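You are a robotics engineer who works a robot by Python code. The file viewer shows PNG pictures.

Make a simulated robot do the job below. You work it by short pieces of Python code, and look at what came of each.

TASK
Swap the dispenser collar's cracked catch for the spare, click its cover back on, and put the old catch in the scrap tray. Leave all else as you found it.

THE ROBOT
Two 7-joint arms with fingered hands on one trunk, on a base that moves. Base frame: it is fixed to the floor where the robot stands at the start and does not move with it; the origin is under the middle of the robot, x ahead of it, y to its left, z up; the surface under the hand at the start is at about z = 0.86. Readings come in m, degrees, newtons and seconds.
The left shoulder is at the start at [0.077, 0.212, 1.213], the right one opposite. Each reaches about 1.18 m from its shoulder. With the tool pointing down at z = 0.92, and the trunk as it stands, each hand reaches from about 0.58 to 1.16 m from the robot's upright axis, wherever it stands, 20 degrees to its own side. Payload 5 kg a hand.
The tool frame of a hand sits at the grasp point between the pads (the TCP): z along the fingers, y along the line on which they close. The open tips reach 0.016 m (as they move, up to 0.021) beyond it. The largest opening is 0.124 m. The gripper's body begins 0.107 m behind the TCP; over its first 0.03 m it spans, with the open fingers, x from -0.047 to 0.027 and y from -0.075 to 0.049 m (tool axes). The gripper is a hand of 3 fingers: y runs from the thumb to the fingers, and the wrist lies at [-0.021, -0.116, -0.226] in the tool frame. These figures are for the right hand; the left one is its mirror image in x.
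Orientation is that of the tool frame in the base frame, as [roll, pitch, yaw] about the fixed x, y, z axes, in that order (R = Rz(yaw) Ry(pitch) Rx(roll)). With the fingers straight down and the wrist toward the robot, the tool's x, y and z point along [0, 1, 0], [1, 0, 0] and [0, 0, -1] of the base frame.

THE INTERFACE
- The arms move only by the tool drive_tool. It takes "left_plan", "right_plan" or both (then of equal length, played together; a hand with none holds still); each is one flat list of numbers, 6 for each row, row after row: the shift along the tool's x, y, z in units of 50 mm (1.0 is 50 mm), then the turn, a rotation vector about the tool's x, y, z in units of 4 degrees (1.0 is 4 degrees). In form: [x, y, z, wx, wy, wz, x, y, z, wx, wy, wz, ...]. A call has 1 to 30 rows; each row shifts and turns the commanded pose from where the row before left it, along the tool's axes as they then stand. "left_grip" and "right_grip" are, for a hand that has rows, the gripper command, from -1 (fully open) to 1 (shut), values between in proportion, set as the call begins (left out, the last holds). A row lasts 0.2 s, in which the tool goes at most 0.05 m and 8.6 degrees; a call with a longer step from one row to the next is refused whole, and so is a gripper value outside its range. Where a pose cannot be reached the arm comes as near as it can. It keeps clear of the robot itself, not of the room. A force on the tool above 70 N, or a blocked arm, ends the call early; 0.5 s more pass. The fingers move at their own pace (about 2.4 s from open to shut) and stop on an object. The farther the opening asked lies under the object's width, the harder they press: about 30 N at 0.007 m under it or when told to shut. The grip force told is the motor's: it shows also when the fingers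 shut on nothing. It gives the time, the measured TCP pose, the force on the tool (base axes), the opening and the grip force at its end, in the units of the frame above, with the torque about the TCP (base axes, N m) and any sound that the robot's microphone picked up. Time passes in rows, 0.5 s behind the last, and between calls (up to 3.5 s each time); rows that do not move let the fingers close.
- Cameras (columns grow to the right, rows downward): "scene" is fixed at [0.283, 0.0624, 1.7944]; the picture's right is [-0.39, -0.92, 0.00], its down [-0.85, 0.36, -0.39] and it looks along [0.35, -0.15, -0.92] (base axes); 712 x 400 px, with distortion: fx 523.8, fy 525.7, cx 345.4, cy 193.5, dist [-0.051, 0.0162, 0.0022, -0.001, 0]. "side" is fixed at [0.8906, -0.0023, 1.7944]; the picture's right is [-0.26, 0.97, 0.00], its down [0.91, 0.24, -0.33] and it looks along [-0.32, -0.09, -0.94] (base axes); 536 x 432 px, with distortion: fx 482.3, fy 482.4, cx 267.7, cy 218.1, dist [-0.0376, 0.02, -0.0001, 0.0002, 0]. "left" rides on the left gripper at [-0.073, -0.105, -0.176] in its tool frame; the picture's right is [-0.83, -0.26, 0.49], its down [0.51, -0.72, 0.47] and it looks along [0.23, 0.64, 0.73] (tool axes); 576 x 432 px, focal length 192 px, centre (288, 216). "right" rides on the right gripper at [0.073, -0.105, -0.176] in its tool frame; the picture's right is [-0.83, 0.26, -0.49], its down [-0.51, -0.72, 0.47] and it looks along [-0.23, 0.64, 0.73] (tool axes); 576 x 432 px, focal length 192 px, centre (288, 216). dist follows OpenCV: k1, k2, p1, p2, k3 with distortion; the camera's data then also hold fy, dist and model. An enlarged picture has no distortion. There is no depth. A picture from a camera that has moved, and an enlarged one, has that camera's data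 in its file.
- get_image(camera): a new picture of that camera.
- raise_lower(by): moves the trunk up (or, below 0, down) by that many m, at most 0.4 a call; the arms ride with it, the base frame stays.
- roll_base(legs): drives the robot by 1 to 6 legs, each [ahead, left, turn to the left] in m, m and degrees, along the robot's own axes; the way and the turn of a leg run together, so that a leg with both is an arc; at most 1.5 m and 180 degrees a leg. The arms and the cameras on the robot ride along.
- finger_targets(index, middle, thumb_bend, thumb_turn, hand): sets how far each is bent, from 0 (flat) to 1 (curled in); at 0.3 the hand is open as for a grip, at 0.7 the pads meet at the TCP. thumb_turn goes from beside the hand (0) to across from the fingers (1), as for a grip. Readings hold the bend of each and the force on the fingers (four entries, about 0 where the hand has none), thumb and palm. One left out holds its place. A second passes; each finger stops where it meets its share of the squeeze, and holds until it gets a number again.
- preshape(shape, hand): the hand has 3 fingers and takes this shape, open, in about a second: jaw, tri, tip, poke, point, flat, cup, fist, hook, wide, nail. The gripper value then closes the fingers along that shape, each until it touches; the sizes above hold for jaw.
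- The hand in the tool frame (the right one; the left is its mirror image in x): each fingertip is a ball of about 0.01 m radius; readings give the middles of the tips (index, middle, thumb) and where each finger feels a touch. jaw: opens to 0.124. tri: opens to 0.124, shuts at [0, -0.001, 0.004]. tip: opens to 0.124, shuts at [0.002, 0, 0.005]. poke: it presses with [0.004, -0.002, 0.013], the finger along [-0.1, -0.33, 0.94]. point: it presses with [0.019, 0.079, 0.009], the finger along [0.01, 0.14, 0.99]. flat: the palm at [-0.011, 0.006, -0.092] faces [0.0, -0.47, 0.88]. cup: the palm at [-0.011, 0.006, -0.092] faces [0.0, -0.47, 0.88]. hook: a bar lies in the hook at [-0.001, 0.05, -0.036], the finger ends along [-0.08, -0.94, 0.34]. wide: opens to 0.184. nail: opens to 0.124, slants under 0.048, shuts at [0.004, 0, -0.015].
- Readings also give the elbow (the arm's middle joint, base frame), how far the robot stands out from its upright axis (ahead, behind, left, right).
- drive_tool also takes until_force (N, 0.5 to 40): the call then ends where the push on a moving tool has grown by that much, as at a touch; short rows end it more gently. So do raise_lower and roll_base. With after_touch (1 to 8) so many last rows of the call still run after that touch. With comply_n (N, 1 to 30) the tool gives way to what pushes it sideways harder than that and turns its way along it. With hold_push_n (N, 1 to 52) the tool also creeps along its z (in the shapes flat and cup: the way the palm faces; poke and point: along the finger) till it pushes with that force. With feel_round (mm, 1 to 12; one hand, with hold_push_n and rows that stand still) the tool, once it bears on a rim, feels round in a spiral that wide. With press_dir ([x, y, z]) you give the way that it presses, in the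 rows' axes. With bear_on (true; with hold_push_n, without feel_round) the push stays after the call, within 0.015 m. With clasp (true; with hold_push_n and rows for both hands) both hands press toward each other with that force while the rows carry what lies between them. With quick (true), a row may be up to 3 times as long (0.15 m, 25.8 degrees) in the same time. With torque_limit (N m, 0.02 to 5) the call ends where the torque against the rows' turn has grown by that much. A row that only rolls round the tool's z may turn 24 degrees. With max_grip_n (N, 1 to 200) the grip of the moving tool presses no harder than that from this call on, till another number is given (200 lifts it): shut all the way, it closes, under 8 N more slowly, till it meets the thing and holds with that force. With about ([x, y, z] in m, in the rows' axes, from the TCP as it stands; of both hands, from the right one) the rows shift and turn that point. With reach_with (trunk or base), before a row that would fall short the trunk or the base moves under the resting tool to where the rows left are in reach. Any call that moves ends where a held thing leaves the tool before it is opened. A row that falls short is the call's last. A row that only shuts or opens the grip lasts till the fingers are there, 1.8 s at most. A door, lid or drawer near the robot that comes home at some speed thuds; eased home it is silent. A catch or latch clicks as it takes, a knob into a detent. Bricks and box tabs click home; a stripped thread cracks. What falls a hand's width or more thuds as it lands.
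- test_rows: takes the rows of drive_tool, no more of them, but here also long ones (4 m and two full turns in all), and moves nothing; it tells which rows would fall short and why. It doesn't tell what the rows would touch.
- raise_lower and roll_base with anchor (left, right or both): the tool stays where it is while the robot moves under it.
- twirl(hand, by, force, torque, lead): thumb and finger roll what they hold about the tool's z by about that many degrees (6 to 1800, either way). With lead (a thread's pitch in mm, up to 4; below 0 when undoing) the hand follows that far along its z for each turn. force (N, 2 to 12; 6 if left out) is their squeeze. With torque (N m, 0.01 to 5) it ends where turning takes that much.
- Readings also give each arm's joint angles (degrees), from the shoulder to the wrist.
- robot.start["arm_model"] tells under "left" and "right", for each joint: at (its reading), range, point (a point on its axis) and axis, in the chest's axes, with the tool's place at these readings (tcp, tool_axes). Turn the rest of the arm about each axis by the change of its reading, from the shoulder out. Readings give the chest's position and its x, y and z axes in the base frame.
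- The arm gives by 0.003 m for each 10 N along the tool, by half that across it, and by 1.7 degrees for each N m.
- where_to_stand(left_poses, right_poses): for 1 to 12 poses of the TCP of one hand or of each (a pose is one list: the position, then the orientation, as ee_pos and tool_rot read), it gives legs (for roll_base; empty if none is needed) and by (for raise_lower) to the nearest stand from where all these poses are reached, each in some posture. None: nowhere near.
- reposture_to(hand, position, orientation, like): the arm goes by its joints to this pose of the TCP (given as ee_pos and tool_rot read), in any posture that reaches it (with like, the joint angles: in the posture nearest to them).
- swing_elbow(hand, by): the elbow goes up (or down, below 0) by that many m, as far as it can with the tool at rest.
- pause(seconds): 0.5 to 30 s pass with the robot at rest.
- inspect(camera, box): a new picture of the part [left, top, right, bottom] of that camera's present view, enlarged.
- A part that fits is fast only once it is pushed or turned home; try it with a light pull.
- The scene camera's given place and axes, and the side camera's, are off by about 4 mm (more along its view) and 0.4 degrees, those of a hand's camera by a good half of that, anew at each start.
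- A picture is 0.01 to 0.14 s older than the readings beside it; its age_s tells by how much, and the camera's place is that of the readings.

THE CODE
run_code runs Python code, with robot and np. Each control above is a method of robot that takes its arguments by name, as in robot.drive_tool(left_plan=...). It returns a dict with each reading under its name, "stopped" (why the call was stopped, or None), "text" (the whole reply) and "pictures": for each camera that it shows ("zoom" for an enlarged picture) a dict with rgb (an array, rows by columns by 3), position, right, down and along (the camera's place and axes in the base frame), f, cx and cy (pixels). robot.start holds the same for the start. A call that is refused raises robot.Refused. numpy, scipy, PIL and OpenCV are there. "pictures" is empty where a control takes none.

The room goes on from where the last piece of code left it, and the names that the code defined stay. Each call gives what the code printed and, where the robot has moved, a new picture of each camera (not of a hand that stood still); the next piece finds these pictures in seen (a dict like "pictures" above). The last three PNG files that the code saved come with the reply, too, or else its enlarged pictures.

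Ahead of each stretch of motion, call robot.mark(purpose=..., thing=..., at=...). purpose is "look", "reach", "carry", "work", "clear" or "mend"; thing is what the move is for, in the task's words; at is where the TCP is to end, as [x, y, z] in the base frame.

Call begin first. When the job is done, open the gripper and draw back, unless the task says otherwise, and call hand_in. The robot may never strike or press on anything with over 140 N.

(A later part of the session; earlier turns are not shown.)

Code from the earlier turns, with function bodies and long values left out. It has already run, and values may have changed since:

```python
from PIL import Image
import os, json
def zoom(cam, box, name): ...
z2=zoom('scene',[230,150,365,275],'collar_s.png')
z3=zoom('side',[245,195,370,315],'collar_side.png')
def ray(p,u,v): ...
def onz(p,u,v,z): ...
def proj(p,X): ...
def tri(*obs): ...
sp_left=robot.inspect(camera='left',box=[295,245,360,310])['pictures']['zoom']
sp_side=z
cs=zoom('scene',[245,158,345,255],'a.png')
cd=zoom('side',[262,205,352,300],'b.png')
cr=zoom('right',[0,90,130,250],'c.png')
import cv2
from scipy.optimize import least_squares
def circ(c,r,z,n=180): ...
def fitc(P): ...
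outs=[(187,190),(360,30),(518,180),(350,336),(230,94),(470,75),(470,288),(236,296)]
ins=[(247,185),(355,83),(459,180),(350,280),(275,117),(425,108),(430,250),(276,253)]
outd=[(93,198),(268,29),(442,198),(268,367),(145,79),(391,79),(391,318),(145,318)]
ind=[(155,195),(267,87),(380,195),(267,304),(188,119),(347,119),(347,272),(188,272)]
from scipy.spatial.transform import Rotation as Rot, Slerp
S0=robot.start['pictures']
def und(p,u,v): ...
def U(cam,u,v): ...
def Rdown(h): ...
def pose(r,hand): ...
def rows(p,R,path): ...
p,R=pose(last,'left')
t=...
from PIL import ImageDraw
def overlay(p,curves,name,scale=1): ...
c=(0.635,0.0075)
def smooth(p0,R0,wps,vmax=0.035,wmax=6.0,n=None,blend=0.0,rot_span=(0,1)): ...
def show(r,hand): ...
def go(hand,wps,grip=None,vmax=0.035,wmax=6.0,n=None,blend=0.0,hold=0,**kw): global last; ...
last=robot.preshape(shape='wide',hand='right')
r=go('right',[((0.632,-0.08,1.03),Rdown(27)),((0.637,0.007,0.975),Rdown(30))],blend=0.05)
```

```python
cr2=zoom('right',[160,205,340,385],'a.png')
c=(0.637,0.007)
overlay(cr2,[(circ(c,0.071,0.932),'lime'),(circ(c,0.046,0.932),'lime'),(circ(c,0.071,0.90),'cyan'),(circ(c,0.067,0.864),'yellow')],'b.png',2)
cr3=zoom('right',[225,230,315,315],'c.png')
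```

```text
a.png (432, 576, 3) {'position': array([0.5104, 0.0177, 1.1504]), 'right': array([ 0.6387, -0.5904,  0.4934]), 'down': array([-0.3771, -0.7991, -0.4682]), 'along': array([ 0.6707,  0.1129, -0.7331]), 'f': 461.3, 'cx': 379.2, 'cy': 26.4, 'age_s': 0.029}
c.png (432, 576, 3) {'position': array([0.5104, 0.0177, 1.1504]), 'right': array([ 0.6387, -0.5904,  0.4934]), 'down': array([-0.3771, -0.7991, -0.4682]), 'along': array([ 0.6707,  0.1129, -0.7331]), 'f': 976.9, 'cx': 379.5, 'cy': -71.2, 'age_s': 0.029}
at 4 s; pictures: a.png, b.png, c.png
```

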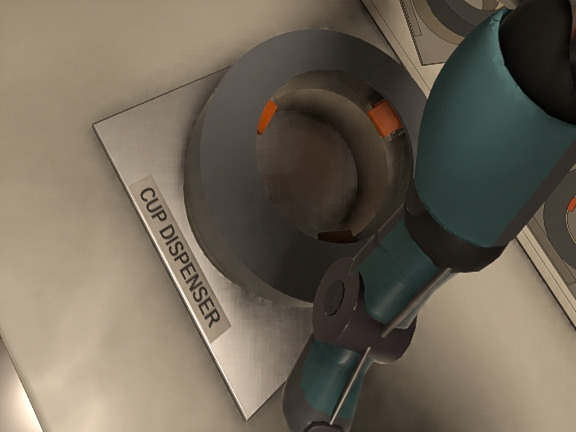

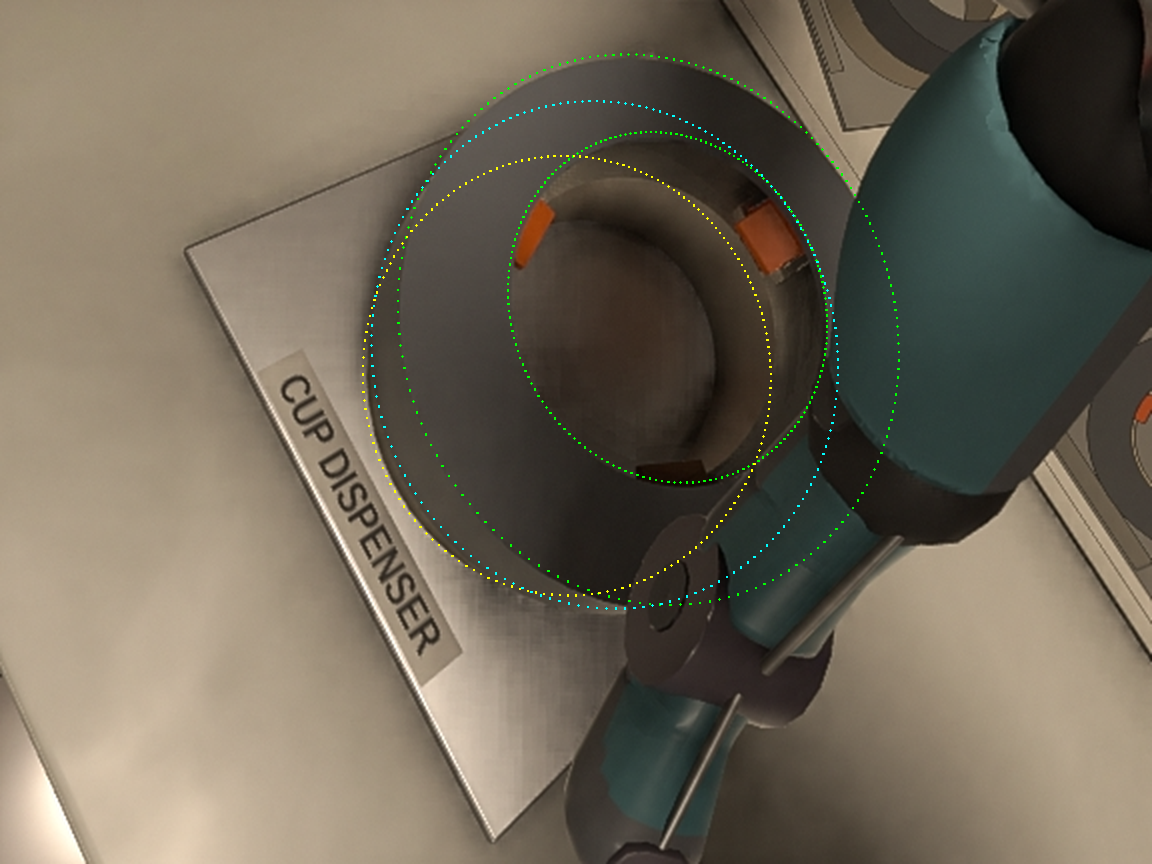

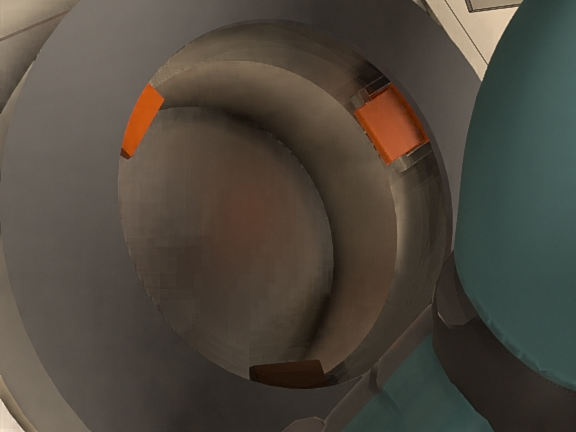

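```python
cl=dict(S0['left']); cl.update(f=512.6,cx=-192.0,cy=-144.0)
OBS=[]  # (camname, pic, pointname, u, v)
def add(cam,p,**pts):
    for k,(u,v) in pts.items(): OBS.append((cam,{kk:vv for kk,vv in p.items() if kk!='rgb'},k,u,v))
add('side',z3,P1=(160,42),P2=(443,129),P3=(361,417),P4=(63,319))
add('scene',z2,P1=(537,290),P2=(259,384),P3=(180,127),P4=(444,44))
add('right',cr,P4=(307,237),F1=(45,121),F2=(78,141))
add('left',cl,P3=(254,123))
add('right',cr2,P2=(93,125),P1=(247,420))
add('right',cr3,F1=(354,112),F2=(389,164),L1=(164,99),L2=(130,158),D1=(321,360),D2=(251,366))
add('scene',cs,F1=(310,123),F2=(347,113),L1=(279,243),L2=(311,268),D1=(445,189),D2=(438,225))
add('side',cd,F1=(258,296),F2=(217,283),L1=(360,207),L2=(351,163),D1=(185,151),D2=(218,125))
add('left',sp_left,S1=(242,175),S2=(275,164),S3=(293,224),S4=(259,236),T1=(224,198),T2=(239,253),B3=(315,239),B2=(297,181))
add('side',sp_side,S1=(280,293),S2=(236,276),S3=(257,201),S4=(298,218),T1=(308,304),T2=(326,235),B3=(236,199),B2=(216,270))
sp_scene=dict(S0['scene']); sp_scene.update(f=3446.5,cx=1633.7,cy=388.5)
add('scene',sp_scene,S1=(259,121),S2=(298,113),S3=(307,168),S4=(269,178),B3=(331,200))
spr=zoom('right',[245,118,290,163],'a.png')
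CAMS=['scene','side','left','right']
def corr(p,e):
    M=np.stack([p['right'],p['down'],p['along']],1)
    u,_,vt=np.linalg.svd(M); M=u@vt
    q=dict(p); q['position']=np.array(p['position'])+M@e[:3]
    M=M@Rot.from_rotvec(e[3:]).as_matrix()
    q['right'],q['down'],q['along']=M.T
    return q
ERR={c:np.zeros(6) for c in CAMS}
def BA(verbose=True):
    global ERR,PTS
    names=sorted({o[2] for o in OBS})
    X0=[]
    for n in names:
        ob=[(o[1],o[3],o[4]) for o in OBS if o[2]==n]
        X0.append(tri(*ob)[0] if len(ob)>1 else onz(*ob[0],0.9))
    def f(x):
        E={c:x[6*i:6*i+6] for i,c in enumerate(CAMS)}; X=x[24:].reshape(-1,3); res=[]
        for cam,p,n,u,v in OBS:
            q=corr(p,E[cam]); Y=X[names.index(n)]
            sig=np.hypot(1.2,p['f']*(0.0008 if cam in('left','right') else 0.0002))
            res+=list((proj(q,Y)[0]-(u,v))/sig)
        for c in CAMS:
            k=1 if c in('scene','side') else 0.55
            res+=list(E[c][:3]/(k*np.array([0.0025,0.0025,0.004])))+list(E[c][3:]/(k*np.radians(0.28)))
        return np.array(res)
    s=least_squares(f,np.r_[np.zeros(24),np.ravel(X0)],x_scale=1e-3,loss='soft_l1')
    ERR={c:s.x[6*i:6*i+6] for i,c in enumerate(CAMS)}; PTS=dict(zip(names,s.x[24:].reshape(-1,3)))
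    if verbose:
        for c in CAMS: print(c,ERR[c][:3]*1000,np.degrees(ERR[c][3:]))
        for n in names: print(n,PTS[n])
        rr=f(s.x)[:2*len(OBS)].reshape(-1,2)
        print([(o[0],o[2],np.round(a,1).tolist()) for o,a in zip(OBS,rr) if np.abs(a).max()>1.5])
BA()
print('plate centre',np.mean([PTS[k] for k in ['P1','P2','P3','P4']],0),'catch centre',np.mean([PTS[k] for k in ['F1','F2','L1','L2','D1','D2']],0))
for zz in [0.928,0.932,0.936]:
    print(zz,[ (np.round(a,4),round(b,4)) for a,b,c in [fitc([onz(corr(p,ERR[cam]),*q,zz) for q in Q]) for cam,p,Q in [('scene',cs,outs),('scene',cs,ins),('side',cd,outd),('side',cd,ind)]]])
```

```text
a.png (432, 576, 3) {'position': array([0.5104, 0.0177, 1.1504]), 'right': array([ 0.6387, -0.5904,  0.4934]), 'down': array([-0.3771, -0.7991, -0.4682]), 'along': array([ 0.6707,  0.1129, -0.7331]), 'f': 1845.2, 'cx': 484.8, 'cy': 940.8, 'age_s': 0.029}
scene [ 0.5406 -0.6084  6.0758] [ 0.1179  0.2592 -0.028 ]
side [-0.155   0.4999 -0.1904] [-0.0668 -0.0919  0.1205]
left [-0.4902 -0.917  -0.8483] [ 0.0124 -0.0511 -0.0836]
right [-0.2428  0.7776  0.1609] [-0.0487 -0.0141 -0.5656]
B2 [0.8702 0.2332 0.862 ]
B3 [0.8516 0.2357 0.8606]
D1 [ 0.6233 -0.0331  0.9154]
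D2 [ 0.6084 -0.0229  0.9142]
F1 [0.6755 0.0105 0.9141]
F2 [ 0.6743 -0.0069  0.9147]
L1 [0.6281 0.0428 0.9146]
L2 [0.611  0.0346 0.9163]
P1 [ 0.5478 -0.0741  0.8638]
P2 [0.5581 0.0928 0.8645]
P3 [0.7265 0.0828 0.8622]
P4 [ 0.7158 -0.0852  0.8614]
S1 [0.872  0.2446 0.8823]
S2 [0.8708 0.2335 0.8811]
S3 [0.8515 0.2356 0.8818]
S4 [0.8529 0.2467 0.8815]
T1 [0.8724 0.2555 0.8709]
T2 [0.8547 0.2575 0.8704]
[]
plate centre [0.637  0.0041 0.863 ] catch centre [0.6368 0.0042 0.9149]
0.928 [(array([0.6371, 0.0035]), np.float64(0.0706)), (array([0.6372, 0.0037]), np.float64(0.0458)), (array([0.6363, 0.0042]), np.float64(0.0714)), (array([0.6362, 0.0041]), np.float64(0.0459))]
0.932 [(array([0.6355, 0.0038]), np.float64(0.0703)), (array([0.6356, 0.004 ]), np.float64(0.0456)), (array([0.6375, 0.0042]), np.float64(0.071)), (array([0.6374, 0.0041]), np.float64(0.0457))]
0.936 [(array([0.6339, 0.004 ]), np.float64(0.07)), (array([0.6339, 0.0043]), np.float64(0.0454)), (array([0.6386, 0.0041]), np.float64(0.0707)), (array([0.6386, 0.0041]), np.float64(0.0455))]
at 4 s; pictures: a.png
```

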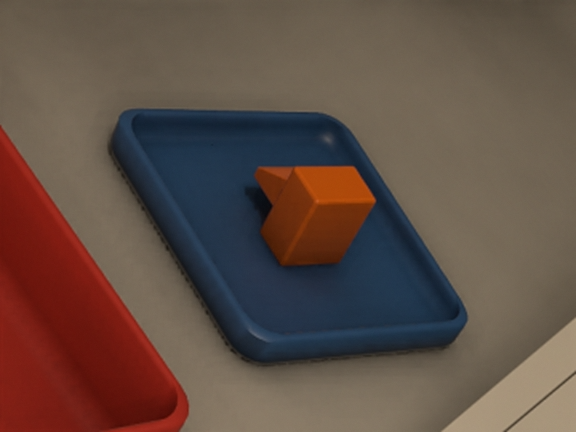

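```python
add('right',spr,S1=(356,167),S2=(376,201),S3=(316,202),S4=(295,167),B3=(281,265),B2=(340,262),T2=(256,169))
BA()
print('plate centre',np.mean([PTS[k] for k in ['P1','P2','P3','P4']],0),'catch centre',np.mean([PTS[k] for k in ['F1','F2','L1','L2','D1','D2']],0))
c=np.mean([PTS[k] for k in ['F1','F2','L1','L2','D1','D2']],0)[:2]
overlay(corr(cr2,ERR['right']),[(circ(c,0.0707,0.930),'lime'),(circ(c,0.0457,0.930),'lime'),(circ(c,0.0707,0.90),'cyan'),(circ(c,0.067,0.863),'yellow')],'b.png',2)
overlay(corr(cr,ERR['right']),[(circ(c,0.0707,0.930),'lime'),(circ(c,0.0457,0.930),'lime'),(circ(c,0.0707,0.90),'cyan'),(circ(c,0.067,0.863),'yellow')],'c.png',2)
```

```text
scene [ 1.137  -0.418   4.7948] [0.1217 0.2421 0.0153]
side [-0.1851  0.4274 -0.0118] [-0.0779 -0.1035  0.0362]
left [-0.6395 -0.9992 -1.1069] [ 0.0101 -0.0565 -0.0786]
right [-0.285   0.8217  0.519 ] [-0.1166 -0.0339 -0.5507]
B2 [0.87   0.2332 0.8625]
B3 [0.8512 0.2356 0.8618]
D1 [ 0.6232 -0.0332  0.915 ]
D2 [ 0.6083 -0.0231  0.9138]
F1 [0.6755 0.0104 0.9137]
F2 [ 0.6743 -0.007   0.9143]
L1 [0.628  0.0426 0.9143]
L2 [0.611  0.0344 0.9161]
P1 [ 0.5477 -0.0744  0.8631]
P2 [0.558  0.0927 0.8642]
P3 [0.7264 0.0828 0.8624]
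P4 [ 0.7158 -0.0854  0.8609]
S1 [0.8717 0.2444 0.8832]
S2 [0.8704 0.2334 0.8826]
S3 [0.8512 0.2356 0.8828]
S4 [0.8525 0.2466 0.8828]
T1 [0.8721 0.2554 0.872 ]
T2 [0.8543 0.2574 0.8714]
[]
plate centre [0.637  0.0039 0.8626] catch centre [0.6367 0.004  0.9145]
at 4 s; pictures: b.png, c.png
```

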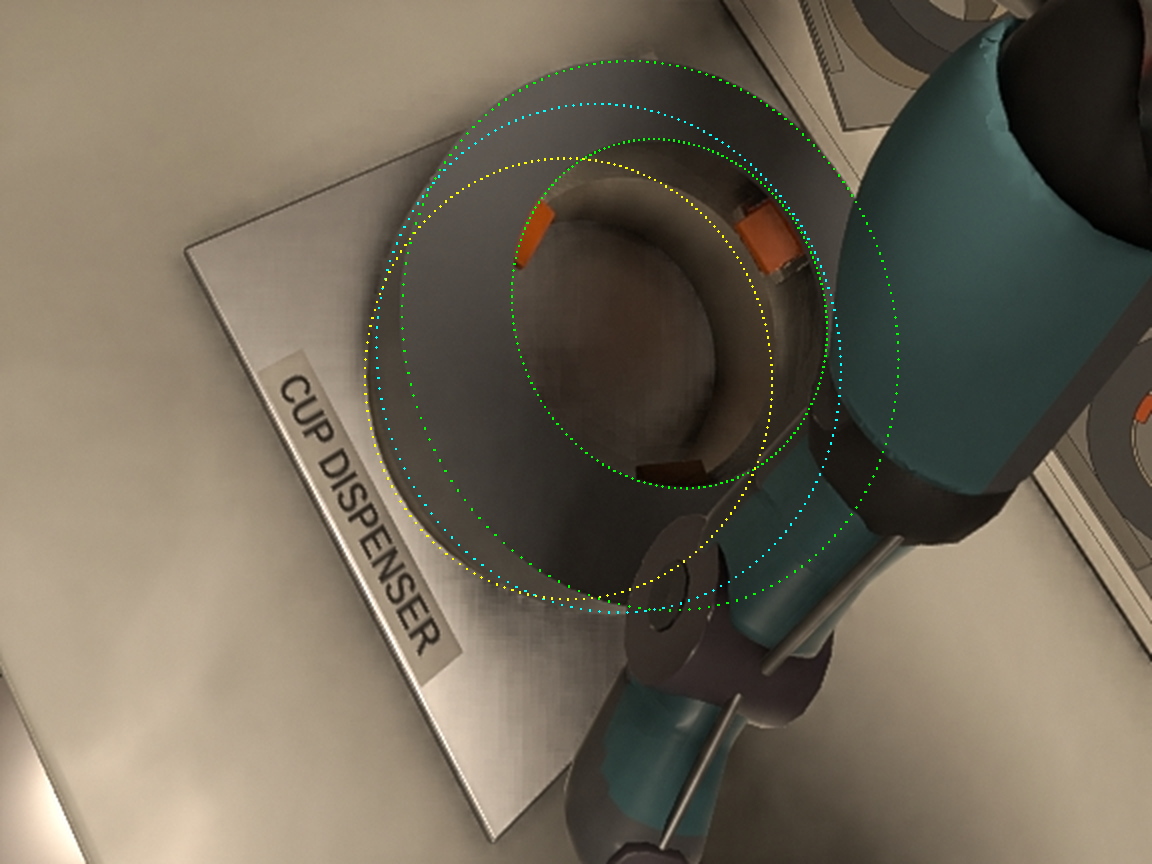

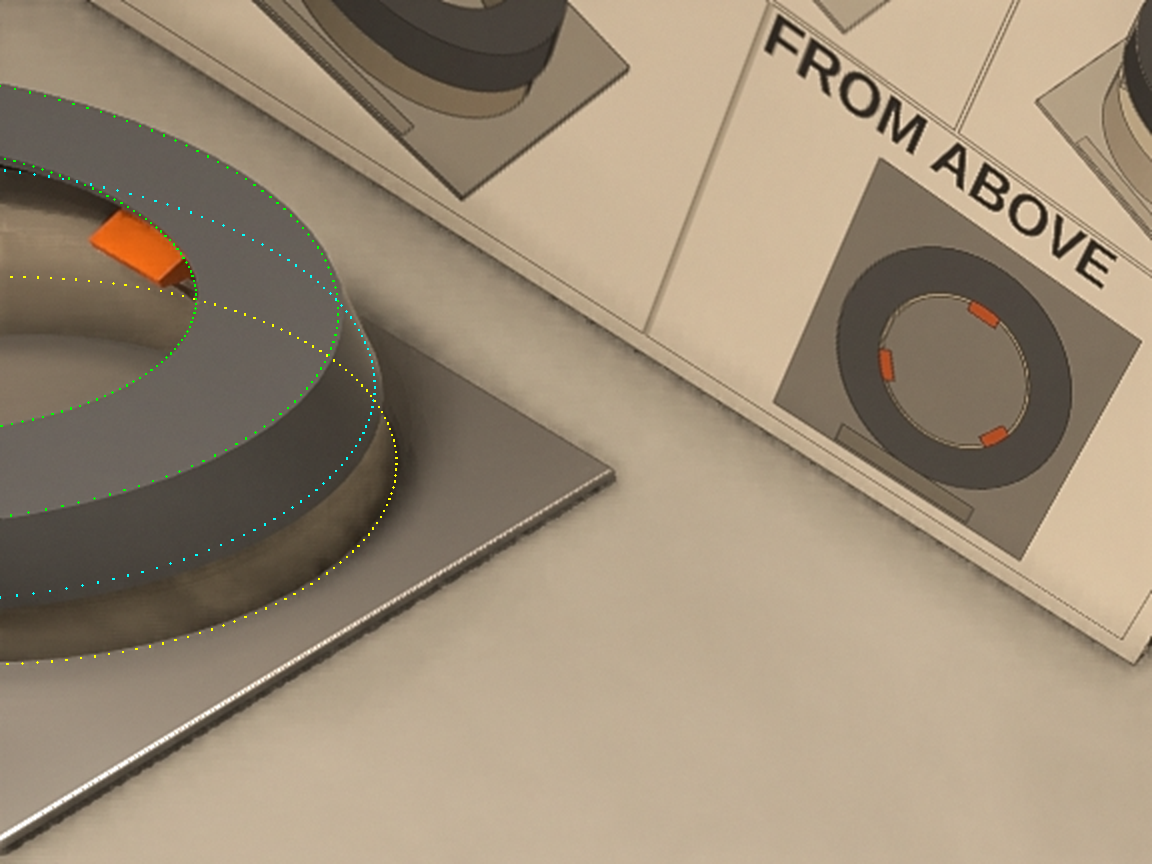

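```python
C=np.array([0.6367,0.004])
Rc=Rdown(30)
pg=np.r_[C,0.9105]+Rc@np.array([0.002,0.0005,0])
robot.mark(purpose='reach',thing='cover',at=pg.tolist())
r=go('right',[(pg,Rc)],grip=-0.8,vmax=0.015)
last=robot.drive_tool(right_plan=[0.0]*6*4,right_grip=1.0)
show(last,'right'); print(last['text'])
```

```text
ee_pos [0.6364, 0.0079, 0.9112]
  tool_rot [179.9, 0.0, 120.2]
  wrist_force [0.4, -0.4, 1.0]
  ft_torque [-0.04, 0.04, 0.01]
  width 0.1654
  grip_force 0.2
  bend [0.22, 0.21, 0.0, 1.0]
  finger forces [0.0, 0.1, 0.0, 0.0, 0.7, 0.0]
  fingertips [[0.0092, 0.0906, -0.0086], [-0.0161, 0.0918, -0.0085], [0.0, -0.0937, -0.0099]]
  t 6.3 stopped None {'right_touch': [None, None, [-0.0029, -0.0737, -0.0208]]}
  ee_pos [0.636, 0.0066, 0.9126]
  tool_rot [179.2, 0.0, 120.6]
  wrist_force [1.1, -2.8, 5.3]
  ft_torque [0.17, -0.01, 0.25]
  width 0.1359
  grip_force 30.3
  bend [0.28, 0.29, 0.09, 0.97]
  finger forces [28.0, 12.9, 0.1, 0.0, 42.5, 0.0]
  fingertips [[0.009, 0.0783, -0.0001], [-0.0151, 0.0739, 0.0038], [0.0003, -0.0826, -0.003]]
  t 8.5 stopped None {'left_mean force': [0.07, 0.19, -0.11], 'right_mean force': [1.05, -0.05, 1.62], 'right_touch': [[0.0096, 0.0684, -0.0176], [-0.0157, 0.068, 0.004], [0.0016, -0.0734, -0.0188]]}
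t: 8.5
left_ee_pos: [0.82, 0.2228, 1.0875]
left_tool_rot: [179.9, 0.0, 90.0]
left_wrist_force: [-0.3, 0.0, -0.9]
left_mean force: [0.07, 0.19, -0.11]
left_ft_torque: [-0.02, 0.03, -0.02]
left_width: 0.1239
left_grip_force: 0.1
left_shape: jaw
left_bend: [0.3, 0.3, 0.3, 0.97]
left_finger forces: [0.0, 0.0, 0.1, 0.0, 0.0, 0.0]
left_fingertips: [[-0.0091, 0.0712, 0.0044], [0.0155, 0.0708, 0.0044], [-0.0004, -0.0729, 0.0018]]
left_joint angles: [79.9, 7.6, -2.9, 101.8, 8.9, -115.1, 4.8]
left_elbow: [0.4695, 0.2746, 0.9427]
right_ee_pos: [0.636, 0.0066, 0.9126]
right_tool_rot: [179.2, 0.0, 120.6]
right_wrist_force: [1.1, -2.8, 5.3]
right_mean force: [1.05, -0.05, 1.62]
right_ft_torque: [0.17, -0.01, 0.25]
right_width: 0.1359
right_grip_force: 30.3
right_shape: wide
right_bend: [0.28, 0.29, 0.09, 0.97]
right_finger forces: [28.0, 12.9, 0.1, 0.0, 42.5, 0.0]
right_fingertips: [[0.009, 0.0783, -0.0001], [-0.0151, 0.0739, 0.0038], [0.0003, -0.0826, -0.003]]
right_touch: [[0.0096, 0.0684, -0.0176], [-0.0157, 0.068, 0.004], [0.0016, -0.0734, -0.0188]]
right_joint angles: [77.3, 32.7, -52.5, 124.1, -139.3, 87.8, -142.4]
right_elbow: [0.4029, -0.4478, 0.9498]
right joints allow a turn about the tool's z of: [40.0, -30.0]
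trunk travel left (down, up): [-0.408, 0.155]
robot x, y, heading: [0.0006, 0.0013, -0.2]
stands out: [0.916, 0.268, 0.339, 0.538]
chest position: [0.0582, -0.0001, 1.2226]
chest axes: [[0.8736, -0.0001, -0.4867], [0.0002, 1.0, 0.0003], [0.4867, -0.0003, 0.8736]]
at 9 s; pictures: scene, right, side
```

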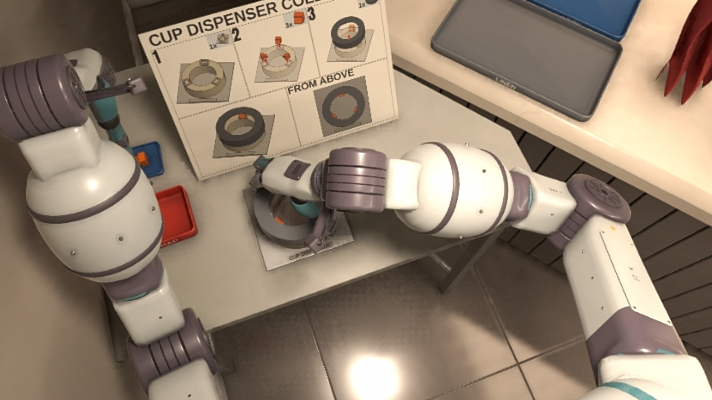

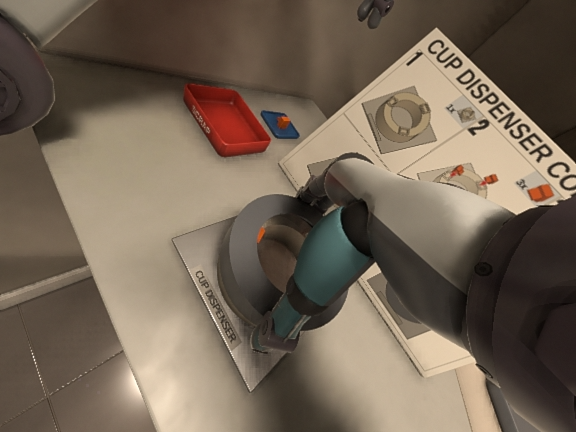

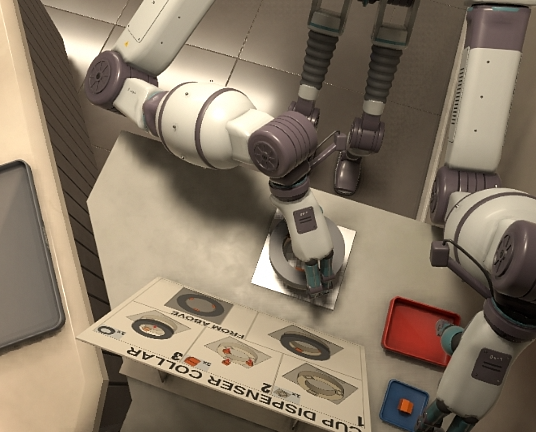

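```python
grip_pose=pose(last,'right')
ref_scene=robot.inspect(camera='scene',box=[240,190,360,280])['pictures']['zoom']
ref_right=robot.inspect(camera='right',box=[160,185,360,395])['pictures']['zoom']
robot.mark(purpose='work',thing='cover',at=[0.636,0.0066,0.92])
last=robot.drive_tool(right_plan=[0,0,-0.025,0,0,0]*6+[0.0]*12)
show(last,'right'); print([l for l in last['text'].split('\n') if not l.startswith(('left_','right_'))])
n_scene=robot.inspect(camera='scene',box=[240,190,360,280])['pictures']['zoom']
n_right=robot.inspect(camera='right',box=[160,185,360,395])['pictures']['zoom']
Image.fromarray(np.vstack([ref_scene['rgb'],n_scene['rgb']])).save('a.png')
Image.fromarray(np.hstack([ref_right['rgb'],n_right['rgb']])).save('b.png')
```

```text
ee_pos [0.6364, 0.0074, 0.9189]
  tool_rot [179.6, 0.1, 120.2]
  wrist_force [0.7, -0.1, 0.5]
  ft_torque [0.02, 0.0, 0.01]
  width 0.135
  grip_force 30.1
  bend [0.29, 0.29, 0.12, 0.96]
  finger forces [28.1, 14.8, 0.1, 0.0, 42.1, 0.0]
  fingertips [[0.0087, 0.0771, 0.0008], [-0.0164, 0.0745, 0.0057], [0.002, -0.0815, -0.0028]]
  t 10.4 stopped None {'left_mean force': [-0.25, -0.25, -0.29], 'right_mean force': [0.21, -0.06, 0.21], 'right_touch': [[0.0095, 0.069, -0.013], [-0.0153, 0.0666, 0.0052], [0.0033, -0.0733, -0.0184]], 'heard': 'pop'}
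['t: 10.4', "right joints allow a turn about the tool's z of: [40.0, -30.0]", 'trunk travel left (down, up): [-0.408, 0.155]', 'robot x, y, heading: [0.0007, 0.0014, -0.2]', 'stands out: [0.916, 0.268, 0.339, 0.536]', 'chest position: [0.0586, 0.0003, 1.2225]', 'chest axes: [[0.8734, 0.0, -0.487], [0.0, 1.0, 0.0], [0.487, 0.0, 0.8734]]', 'heard: pop']
at 10 s; pictures: scene, right, side, a.png, b.png
```

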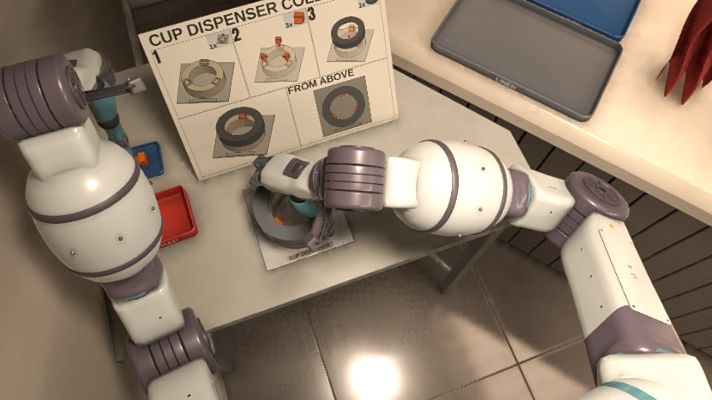

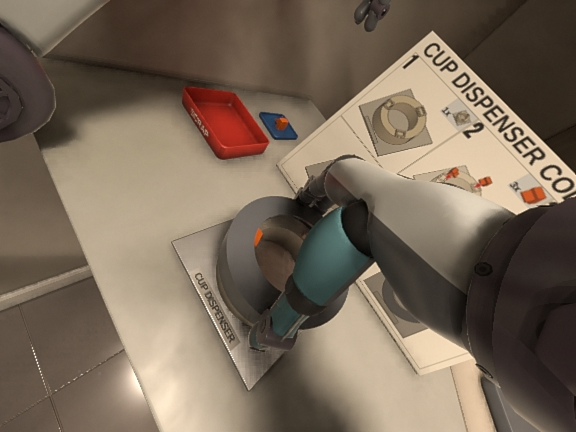

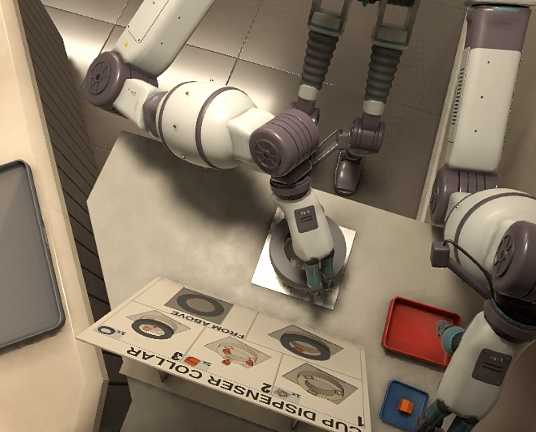

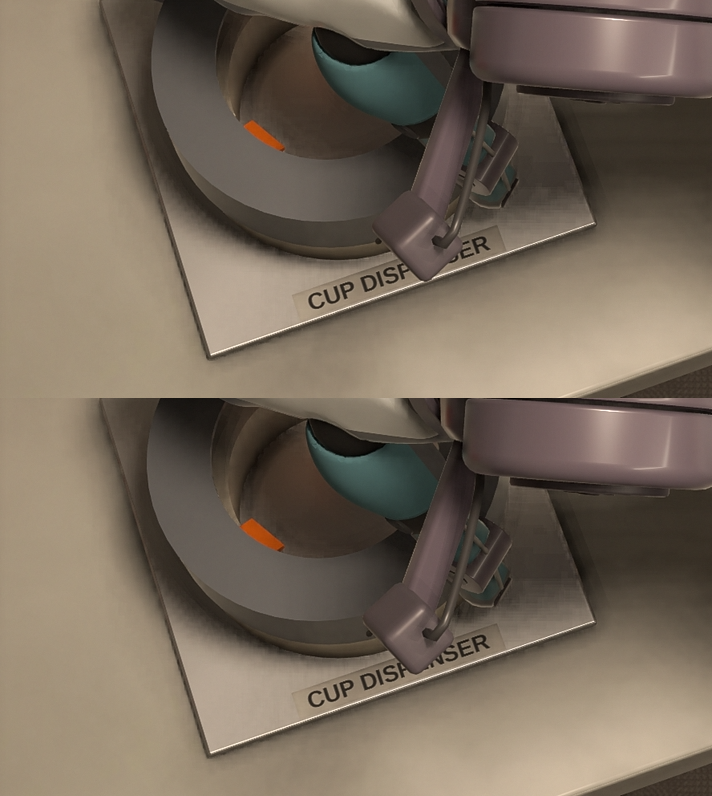

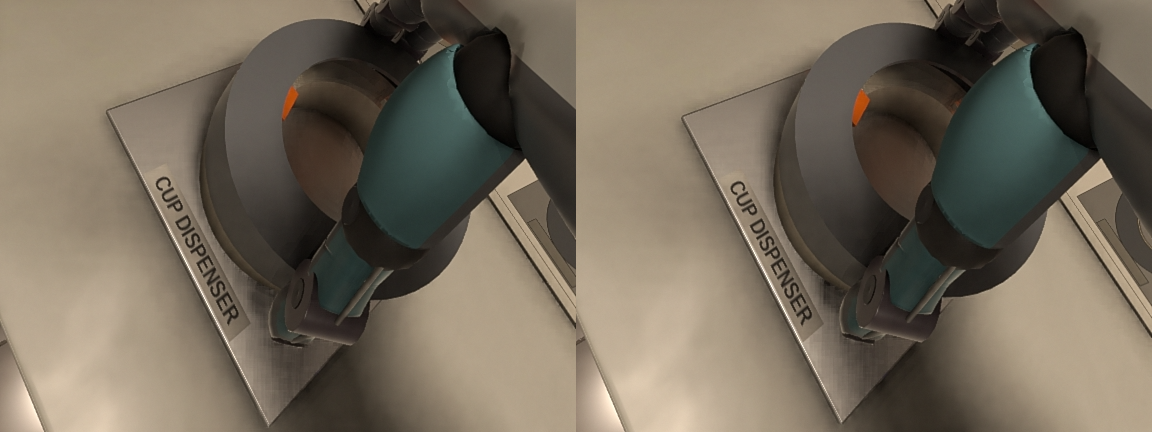

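```python
p,R=pose(last,'right')
park=np.array([0.60,-0.26,0.985])
robot.mark(purpose='carry',thing='cover',at=park.tolist())
r=go('right',[(p+[0,0,0.07],R),(park,R)],vmax=0.025,blend=0.025)
b_s=zoom('scene',[245,165,345,260],'a.png')
b_d=zoom('side',[262,205,352,300],'b.png')
held=zoom('right',[200,170,380,350],'c.png')
```

```text
ee_pos [0.6007, -0.2602, 0.9849]
  tool_rot [179.7, 0.2, 120.2]
  wrist_force [-0.1, -0.5, 0.3]
  ft_torque [-0.01, 0.0, 0.01]
  width 0.1339
  grip_force 30.2
  bend [0.29, 0.3, 0.09, 0.97]
  finger forces [29.1, 15.9, 0.1, 0.1, 44.2, 0.0]
  fingertips [[0.0088, 0.0759, 0.0016], [-0.016, 0.0727, 0.0057], [0.001, -0.0838, -0.0023]]
  t 14.4 stopped None {'right_touch': [[0.01, 0.0672, -0.012], [-0.0138, 0.0656, 0.0059], [0.0019, -0.074, -0.0187]]}
a.png (398, 712, 3) {'position': array([0.283 , 0.0624, 1.7944]), 'right': array([-0.3946, -0.9189,  0.    ]), 'down': array([-0.8478,  0.364 , -0.3856]), 'along': array([ 0.3543, -0.1521, -0.9227]), 'f': 2197.5, 'cx': 567.7, 'cy': 119.4, 'age_s': 0.034}
b.png (434, 536, 3) {'position': array([ 0.8906, -0.0023,  1.7944]), 'right': array([-0.2568,  0.9665,  0.    ]), 'down': array([ 0.912 ,  0.2423, -0.3311]), 'along': array([-0.32  , -0.085 , -0.9436]), 'f': 2198.9, 'cx': 88.3, 'cy': 59.7, 'age_s': 0.034}
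c.png (432, 576, 3) {'position': array([ 0.4738, -0.2506,  1.1602]), 'right': array([ 0.6416, -0.5846,  0.4966]), 'down': array([-0.3647, -0.802 , -0.4729]), 'along': array([ 0.6748,  0.1223, -0.7278]), 'f': 461.3, 'cx': 283.2, 'cy': 110.4, 'age_s': 0.05}
at 14 s; pictures: scene, right, side, a.png, b.png, c.png
```

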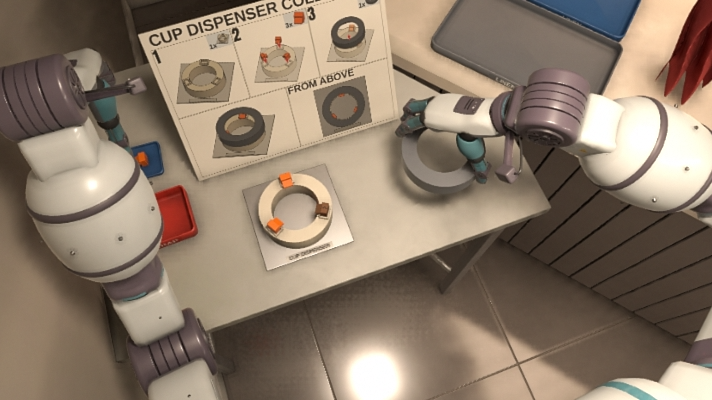

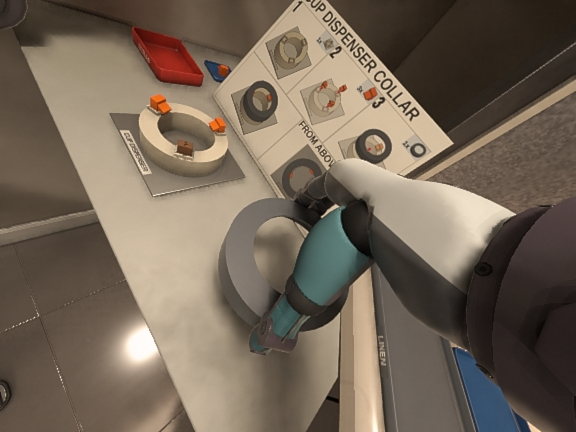

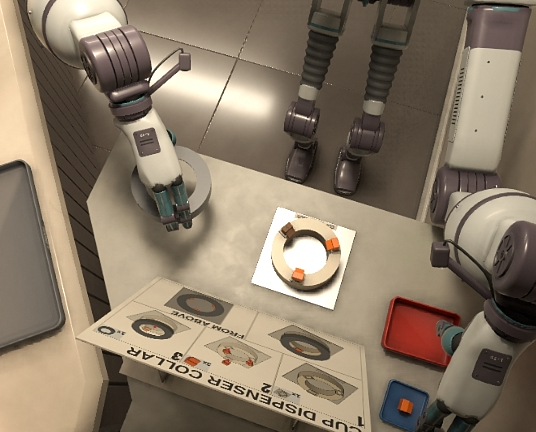

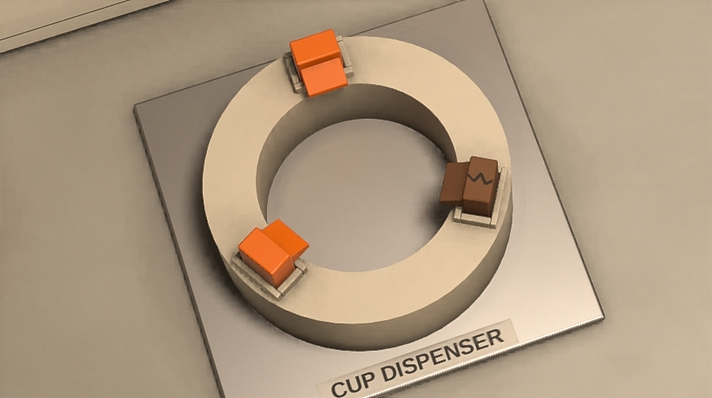

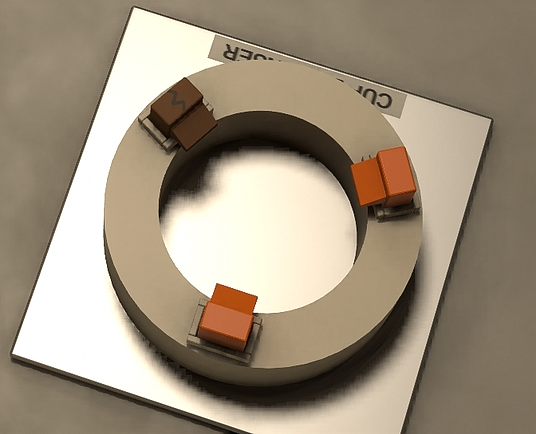

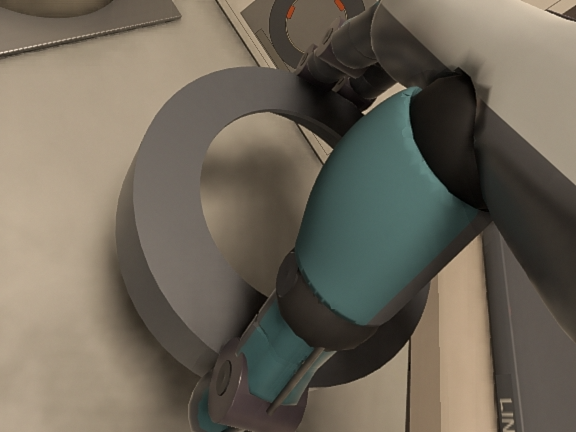

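```python
o_s=zoom('scene',[306,195,340,225],'a.png')
o_d=zoom('side',[274,216,302,244],'b.png')
o_r=zoom('right',[165,130,205,170],'c.png')
```

```text
a.png (398, 712, 3) {'position': array([0.283 , 0.0624, 1.7944]), 'right': array([-0.3946, -0.9189,  0.    ]), 'down': array([-0.8478,  0.364 , -0.3856]), 'along': array([ 0.3543, -0.1521, -0.9227]), 'f': 6972.5, 'cx': 654.5, 'cy': -19.6, 'age_s': 0.034}
b.png (434, 536, 3) {'position': array([ 0.8906, -0.0023,  1.7944]), 'right': array([-0.2568,  0.9665,  0.    ]), 'down': array([ 0.912 ,  0.2423, -0.3311]), 'along': array([-0.32  , -0.085 , -0.9436]), 'f': 7466.0, 'cx': -46.2, 'cy': 32.7, 'age_s': 0.034}
c.png (432, 576, 3) {'position': array([ 0.4738, -0.2506,  1.1602]), 'right': array([ 0.6416, -0.5846,  0.4966]), 'down': array([-0.3647, -0.802 , -0.4729]), 'along': array([ 0.6748,  0.1223, -0.7278]), 'f': 2075.9, 'cx': 1400.4, 'cy': 928.8, 'age_s': 0.05}
at 14 s; pictures: a.png, b.png, c.png
```

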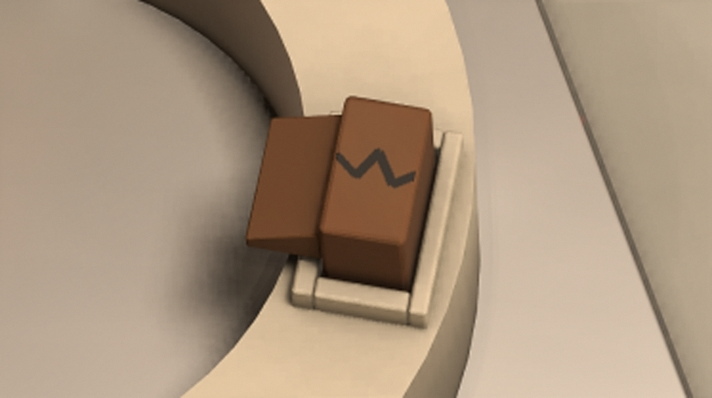

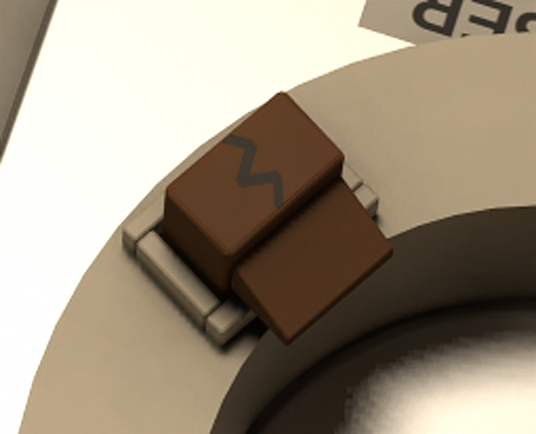

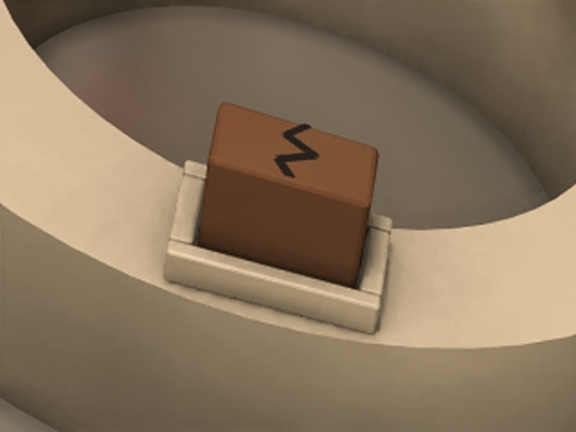

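```python
add('scene',o_s,O1=(345,96),O2=(320,233),O3=(404,245),O4=(432,109),D1=(271,118),D2=(247,241),K2=(291,292),K3=(428,313),K4=(463,133),K1=(331,111),K3b=(426,328))
add('side',o_d,O1=(229,254),O2=(345,158),O3=(283,91),O4=(166,189),D1=(287,344),D2=(394,251),K1=(220,335),K2=(379,199),K4=(122,230))
add('right',o_r,O1=(378,149),O2=(222,102),O3=(209,158),O4=(367,206),K1=(392,217),K2=(186,162),K3=(166,252),K4=(381,306),K3b=(164,280))
BA()
def rect(keys):
    a,b,c_,d=[PTS[k] for k in keys]
    t=((a-b)+(d-c_))/2; n=((a-d)+(b-c_))/2
    return np.mean([a,b,c_,d],0),round(np.linalg.norm(t),4),round(np.linalg.norm(n),4),round(np.degrees(np.arctan2(t[1],t[0])),1),round(np.degrees(np.arctan2(n[1],n[0])),1)
print('old',rect(['O1','O2','O3','O4']));print('pocket',rect(['K1','K2','K3','K4']));print('spare',rect(['S1','S4','S3','S2']));print('plate',rect(['P3','P2','P1','P4']))
```

```text
scene [ 0.9563 -0.2526  3.1364] [0.1682 0.2317 0.0875]
side [-0.7703  1.0872 -1.0022] [-0.1645 -0.1058 -0.0213]
left [-1.2176 -1.9312 -0.2097] [ 0.0494 -0.1099 -0.0729]
right [-0.3569  0.7255  1.3735] [-0.0551  0.0643 -0.5098]
B2 [0.8721 0.2338 0.862 ]
B3 [0.8533 0.2362 0.8613]
D1 [ 0.6248 -0.033   0.9127]
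D2 [ 0.6097 -0.0231  0.9123]
F1 [0.6772 0.0105 0.9124]
F2 [ 0.676  -0.0069  0.913 ]
K1 [ 0.6243 -0.0413  0.908 ]
K2 [ 0.6021 -0.0265  0.9075]
K3 [ 0.5918 -0.0421  0.9082]
K3b [ 0.5921 -0.0417  0.9021]
K4 [ 0.6143 -0.0566  0.9082]
L1 [0.6296 0.0429 0.9128]
L2 [0.6125 0.0347 0.9144]
O1 [ 0.6192 -0.0422  0.9239]
O2 [ 0.603  -0.0315  0.9233]
O3 [ 0.5967 -0.041   0.9238]
O4 [ 0.6128 -0.0518  0.9238]
P1 [ 0.549  -0.0747  0.8604]
P2 [0.5594 0.0932 0.8624]
P3 [0.7283 0.0831 0.861 ]
P4 [ 0.7178 -0.0854  0.8594]
S1 [0.8738 0.245  0.8828]
S2 [0.8724 0.234  0.8821]
S3 [0.8532 0.2362 0.8823]
S4 [0.8545 0.2472 0.8824]
T1 [0.8742 0.256  0.8716]
T2 [0.8564 0.2581 0.8709]
[('right', 'D1', [-1.5, -0.3])]
old (array([ 0.6079, -0.0416,  0.9237]), np.float64(0.0194), np.float64(0.0115), np.float64(-33.7), np.float64(56.4))
pocket (array([ 0.6081, -0.0416,  0.908 ]), np.float64(0.0267), np.float64(0.0184), np.float64(-33.2), np.float64(56.7))
spare (array([0.8635, 0.2406, 0.8824]), np.float64(0.0194), np.float64(0.0111), np.float64(-6.5), np.float64(83.2))
plate (array([0.6386, 0.004 , 0.8608]), np.float64(0.1692), np.float64(0.1685), np.float64(-3.5), np.float64(86.4))
at 14 s; pictures: none, as the robot has not moved
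```

```python
AM=robot.start['arm_model']
print(json.dumps(AM['left'],default=lambda o:np.array(o).tolist()))
p,R=pose(last,'left')
t=robot.test_rows(left_plan=rows(p,R,smooth(p,R,[((0.70,0.12,1.05),Rdown(-18)),((0.608,-0.0416,0.925),Rdown(-33.5))],blend=0.04)))
print({k:v for k,v in t.items() if k!='pictures'})
z=zoom('side',[380,0,536,250],'a.png')
z=zoom('right',[0,0,200,150],'b.png')
z=zoom('scene',[0,150,250,400],'c.png')
```

```text
{"at": [79.94, 7.64, -2.86, 101.78, 8.95, -115.07, 4.78], "range": [[-66.0, 170.0], [-23.0, 147.0], [-147.0, 147.0], [2.0, 144.0], [-164.0, 164.0], [-115.0, 115.0], [-172.0, 172.0]], "point": [[0.02, 0.1279, 0.0], [0.02, 0.2117, 0.0], [0.16, 0.2308, -0.0249], [0.4934, 0.2736, -0.0476], [0.5259, 0.2672, 0.0944], [0.5192, 0.2445, 0.3938], [0.5695, 0.2445, 0.3715]], "axis": [[0.0, -1.0, 0.0], [0.1747, 0.0, 0.9846], [-0.9759, -0.133, 0.1731], [0.122, -0.9899, -0.0723], [0.022, 0.0756, -0.9969], [-0.0338, -0.9965, -0.0763], [-0.9144, 0.0, 0.4049]], "slides": [false, false, false, false, false, false, false], "tcp": [0.7301, 0.2232, 0.2531], "tool_axes": [[0.0, 1.0, 0.0], [0.8736, 0.0, 0.4866], [0.4866, 0.0, -0.8736]]}
{'stopped': None, 'text': 'every row is in reach\nleft fingertips at the last pose, as now bent (base frame): [[0.662, -0.088, 0.922], [0.676, -0.067, 0.921], [0.547, -0.002, 0.924]]', 'every row is in reach': '', 'left fingertips at the last pose, as now bent (base frame)': [[0.662, -0.088, 0.922], [0.676, -0.067, 0.921], [0.547, -0.002, 0.924]]}
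a.png (434, 536, 3) {'position': array([ 0.8906, -0.0023,  1.7944]), 'right': array([-0.2568,  0.9665,  0.    ]), 'down': array([ 0.912 ,  0.2423, -0.3311]), 'along': array([-0.32  , -0.085 , -0.9436]), 'f': 826.1, 'cx': 67.0, 'cy': 378.7, 'age_s': 0.034}
b.png (432, 576, 3) {'position': array([ 0.4738, -0.2506,  1.1602]), 'right': array([ 0.6416, -0.5846,  0.4966]), 'down': array([-0.3647, -0.802 , -0.4729]), 'along': array([ 0.6748,  0.1223, -0.7278]), 'f': 553.6, 'cx': 829.4, 'cy': 622.1, 'age_s': 0.05}
c.png (398, 712, 3) {'position': array([0.283 , 0.0624, 1.7944]), 'right': array([-0.3946, -0.9189,  0.    ]), 'down': array([-0.8478,  0.364 , -0.3856]), 'along': array([ 0.3543, -0.1521, -0.9227]), 'f': 819.0, 'cx': 597.6, 'cy': 69.7, 'age_s': 0.034}
at 14 s; pictures: scene, side, a.png, b.png, c.png
```

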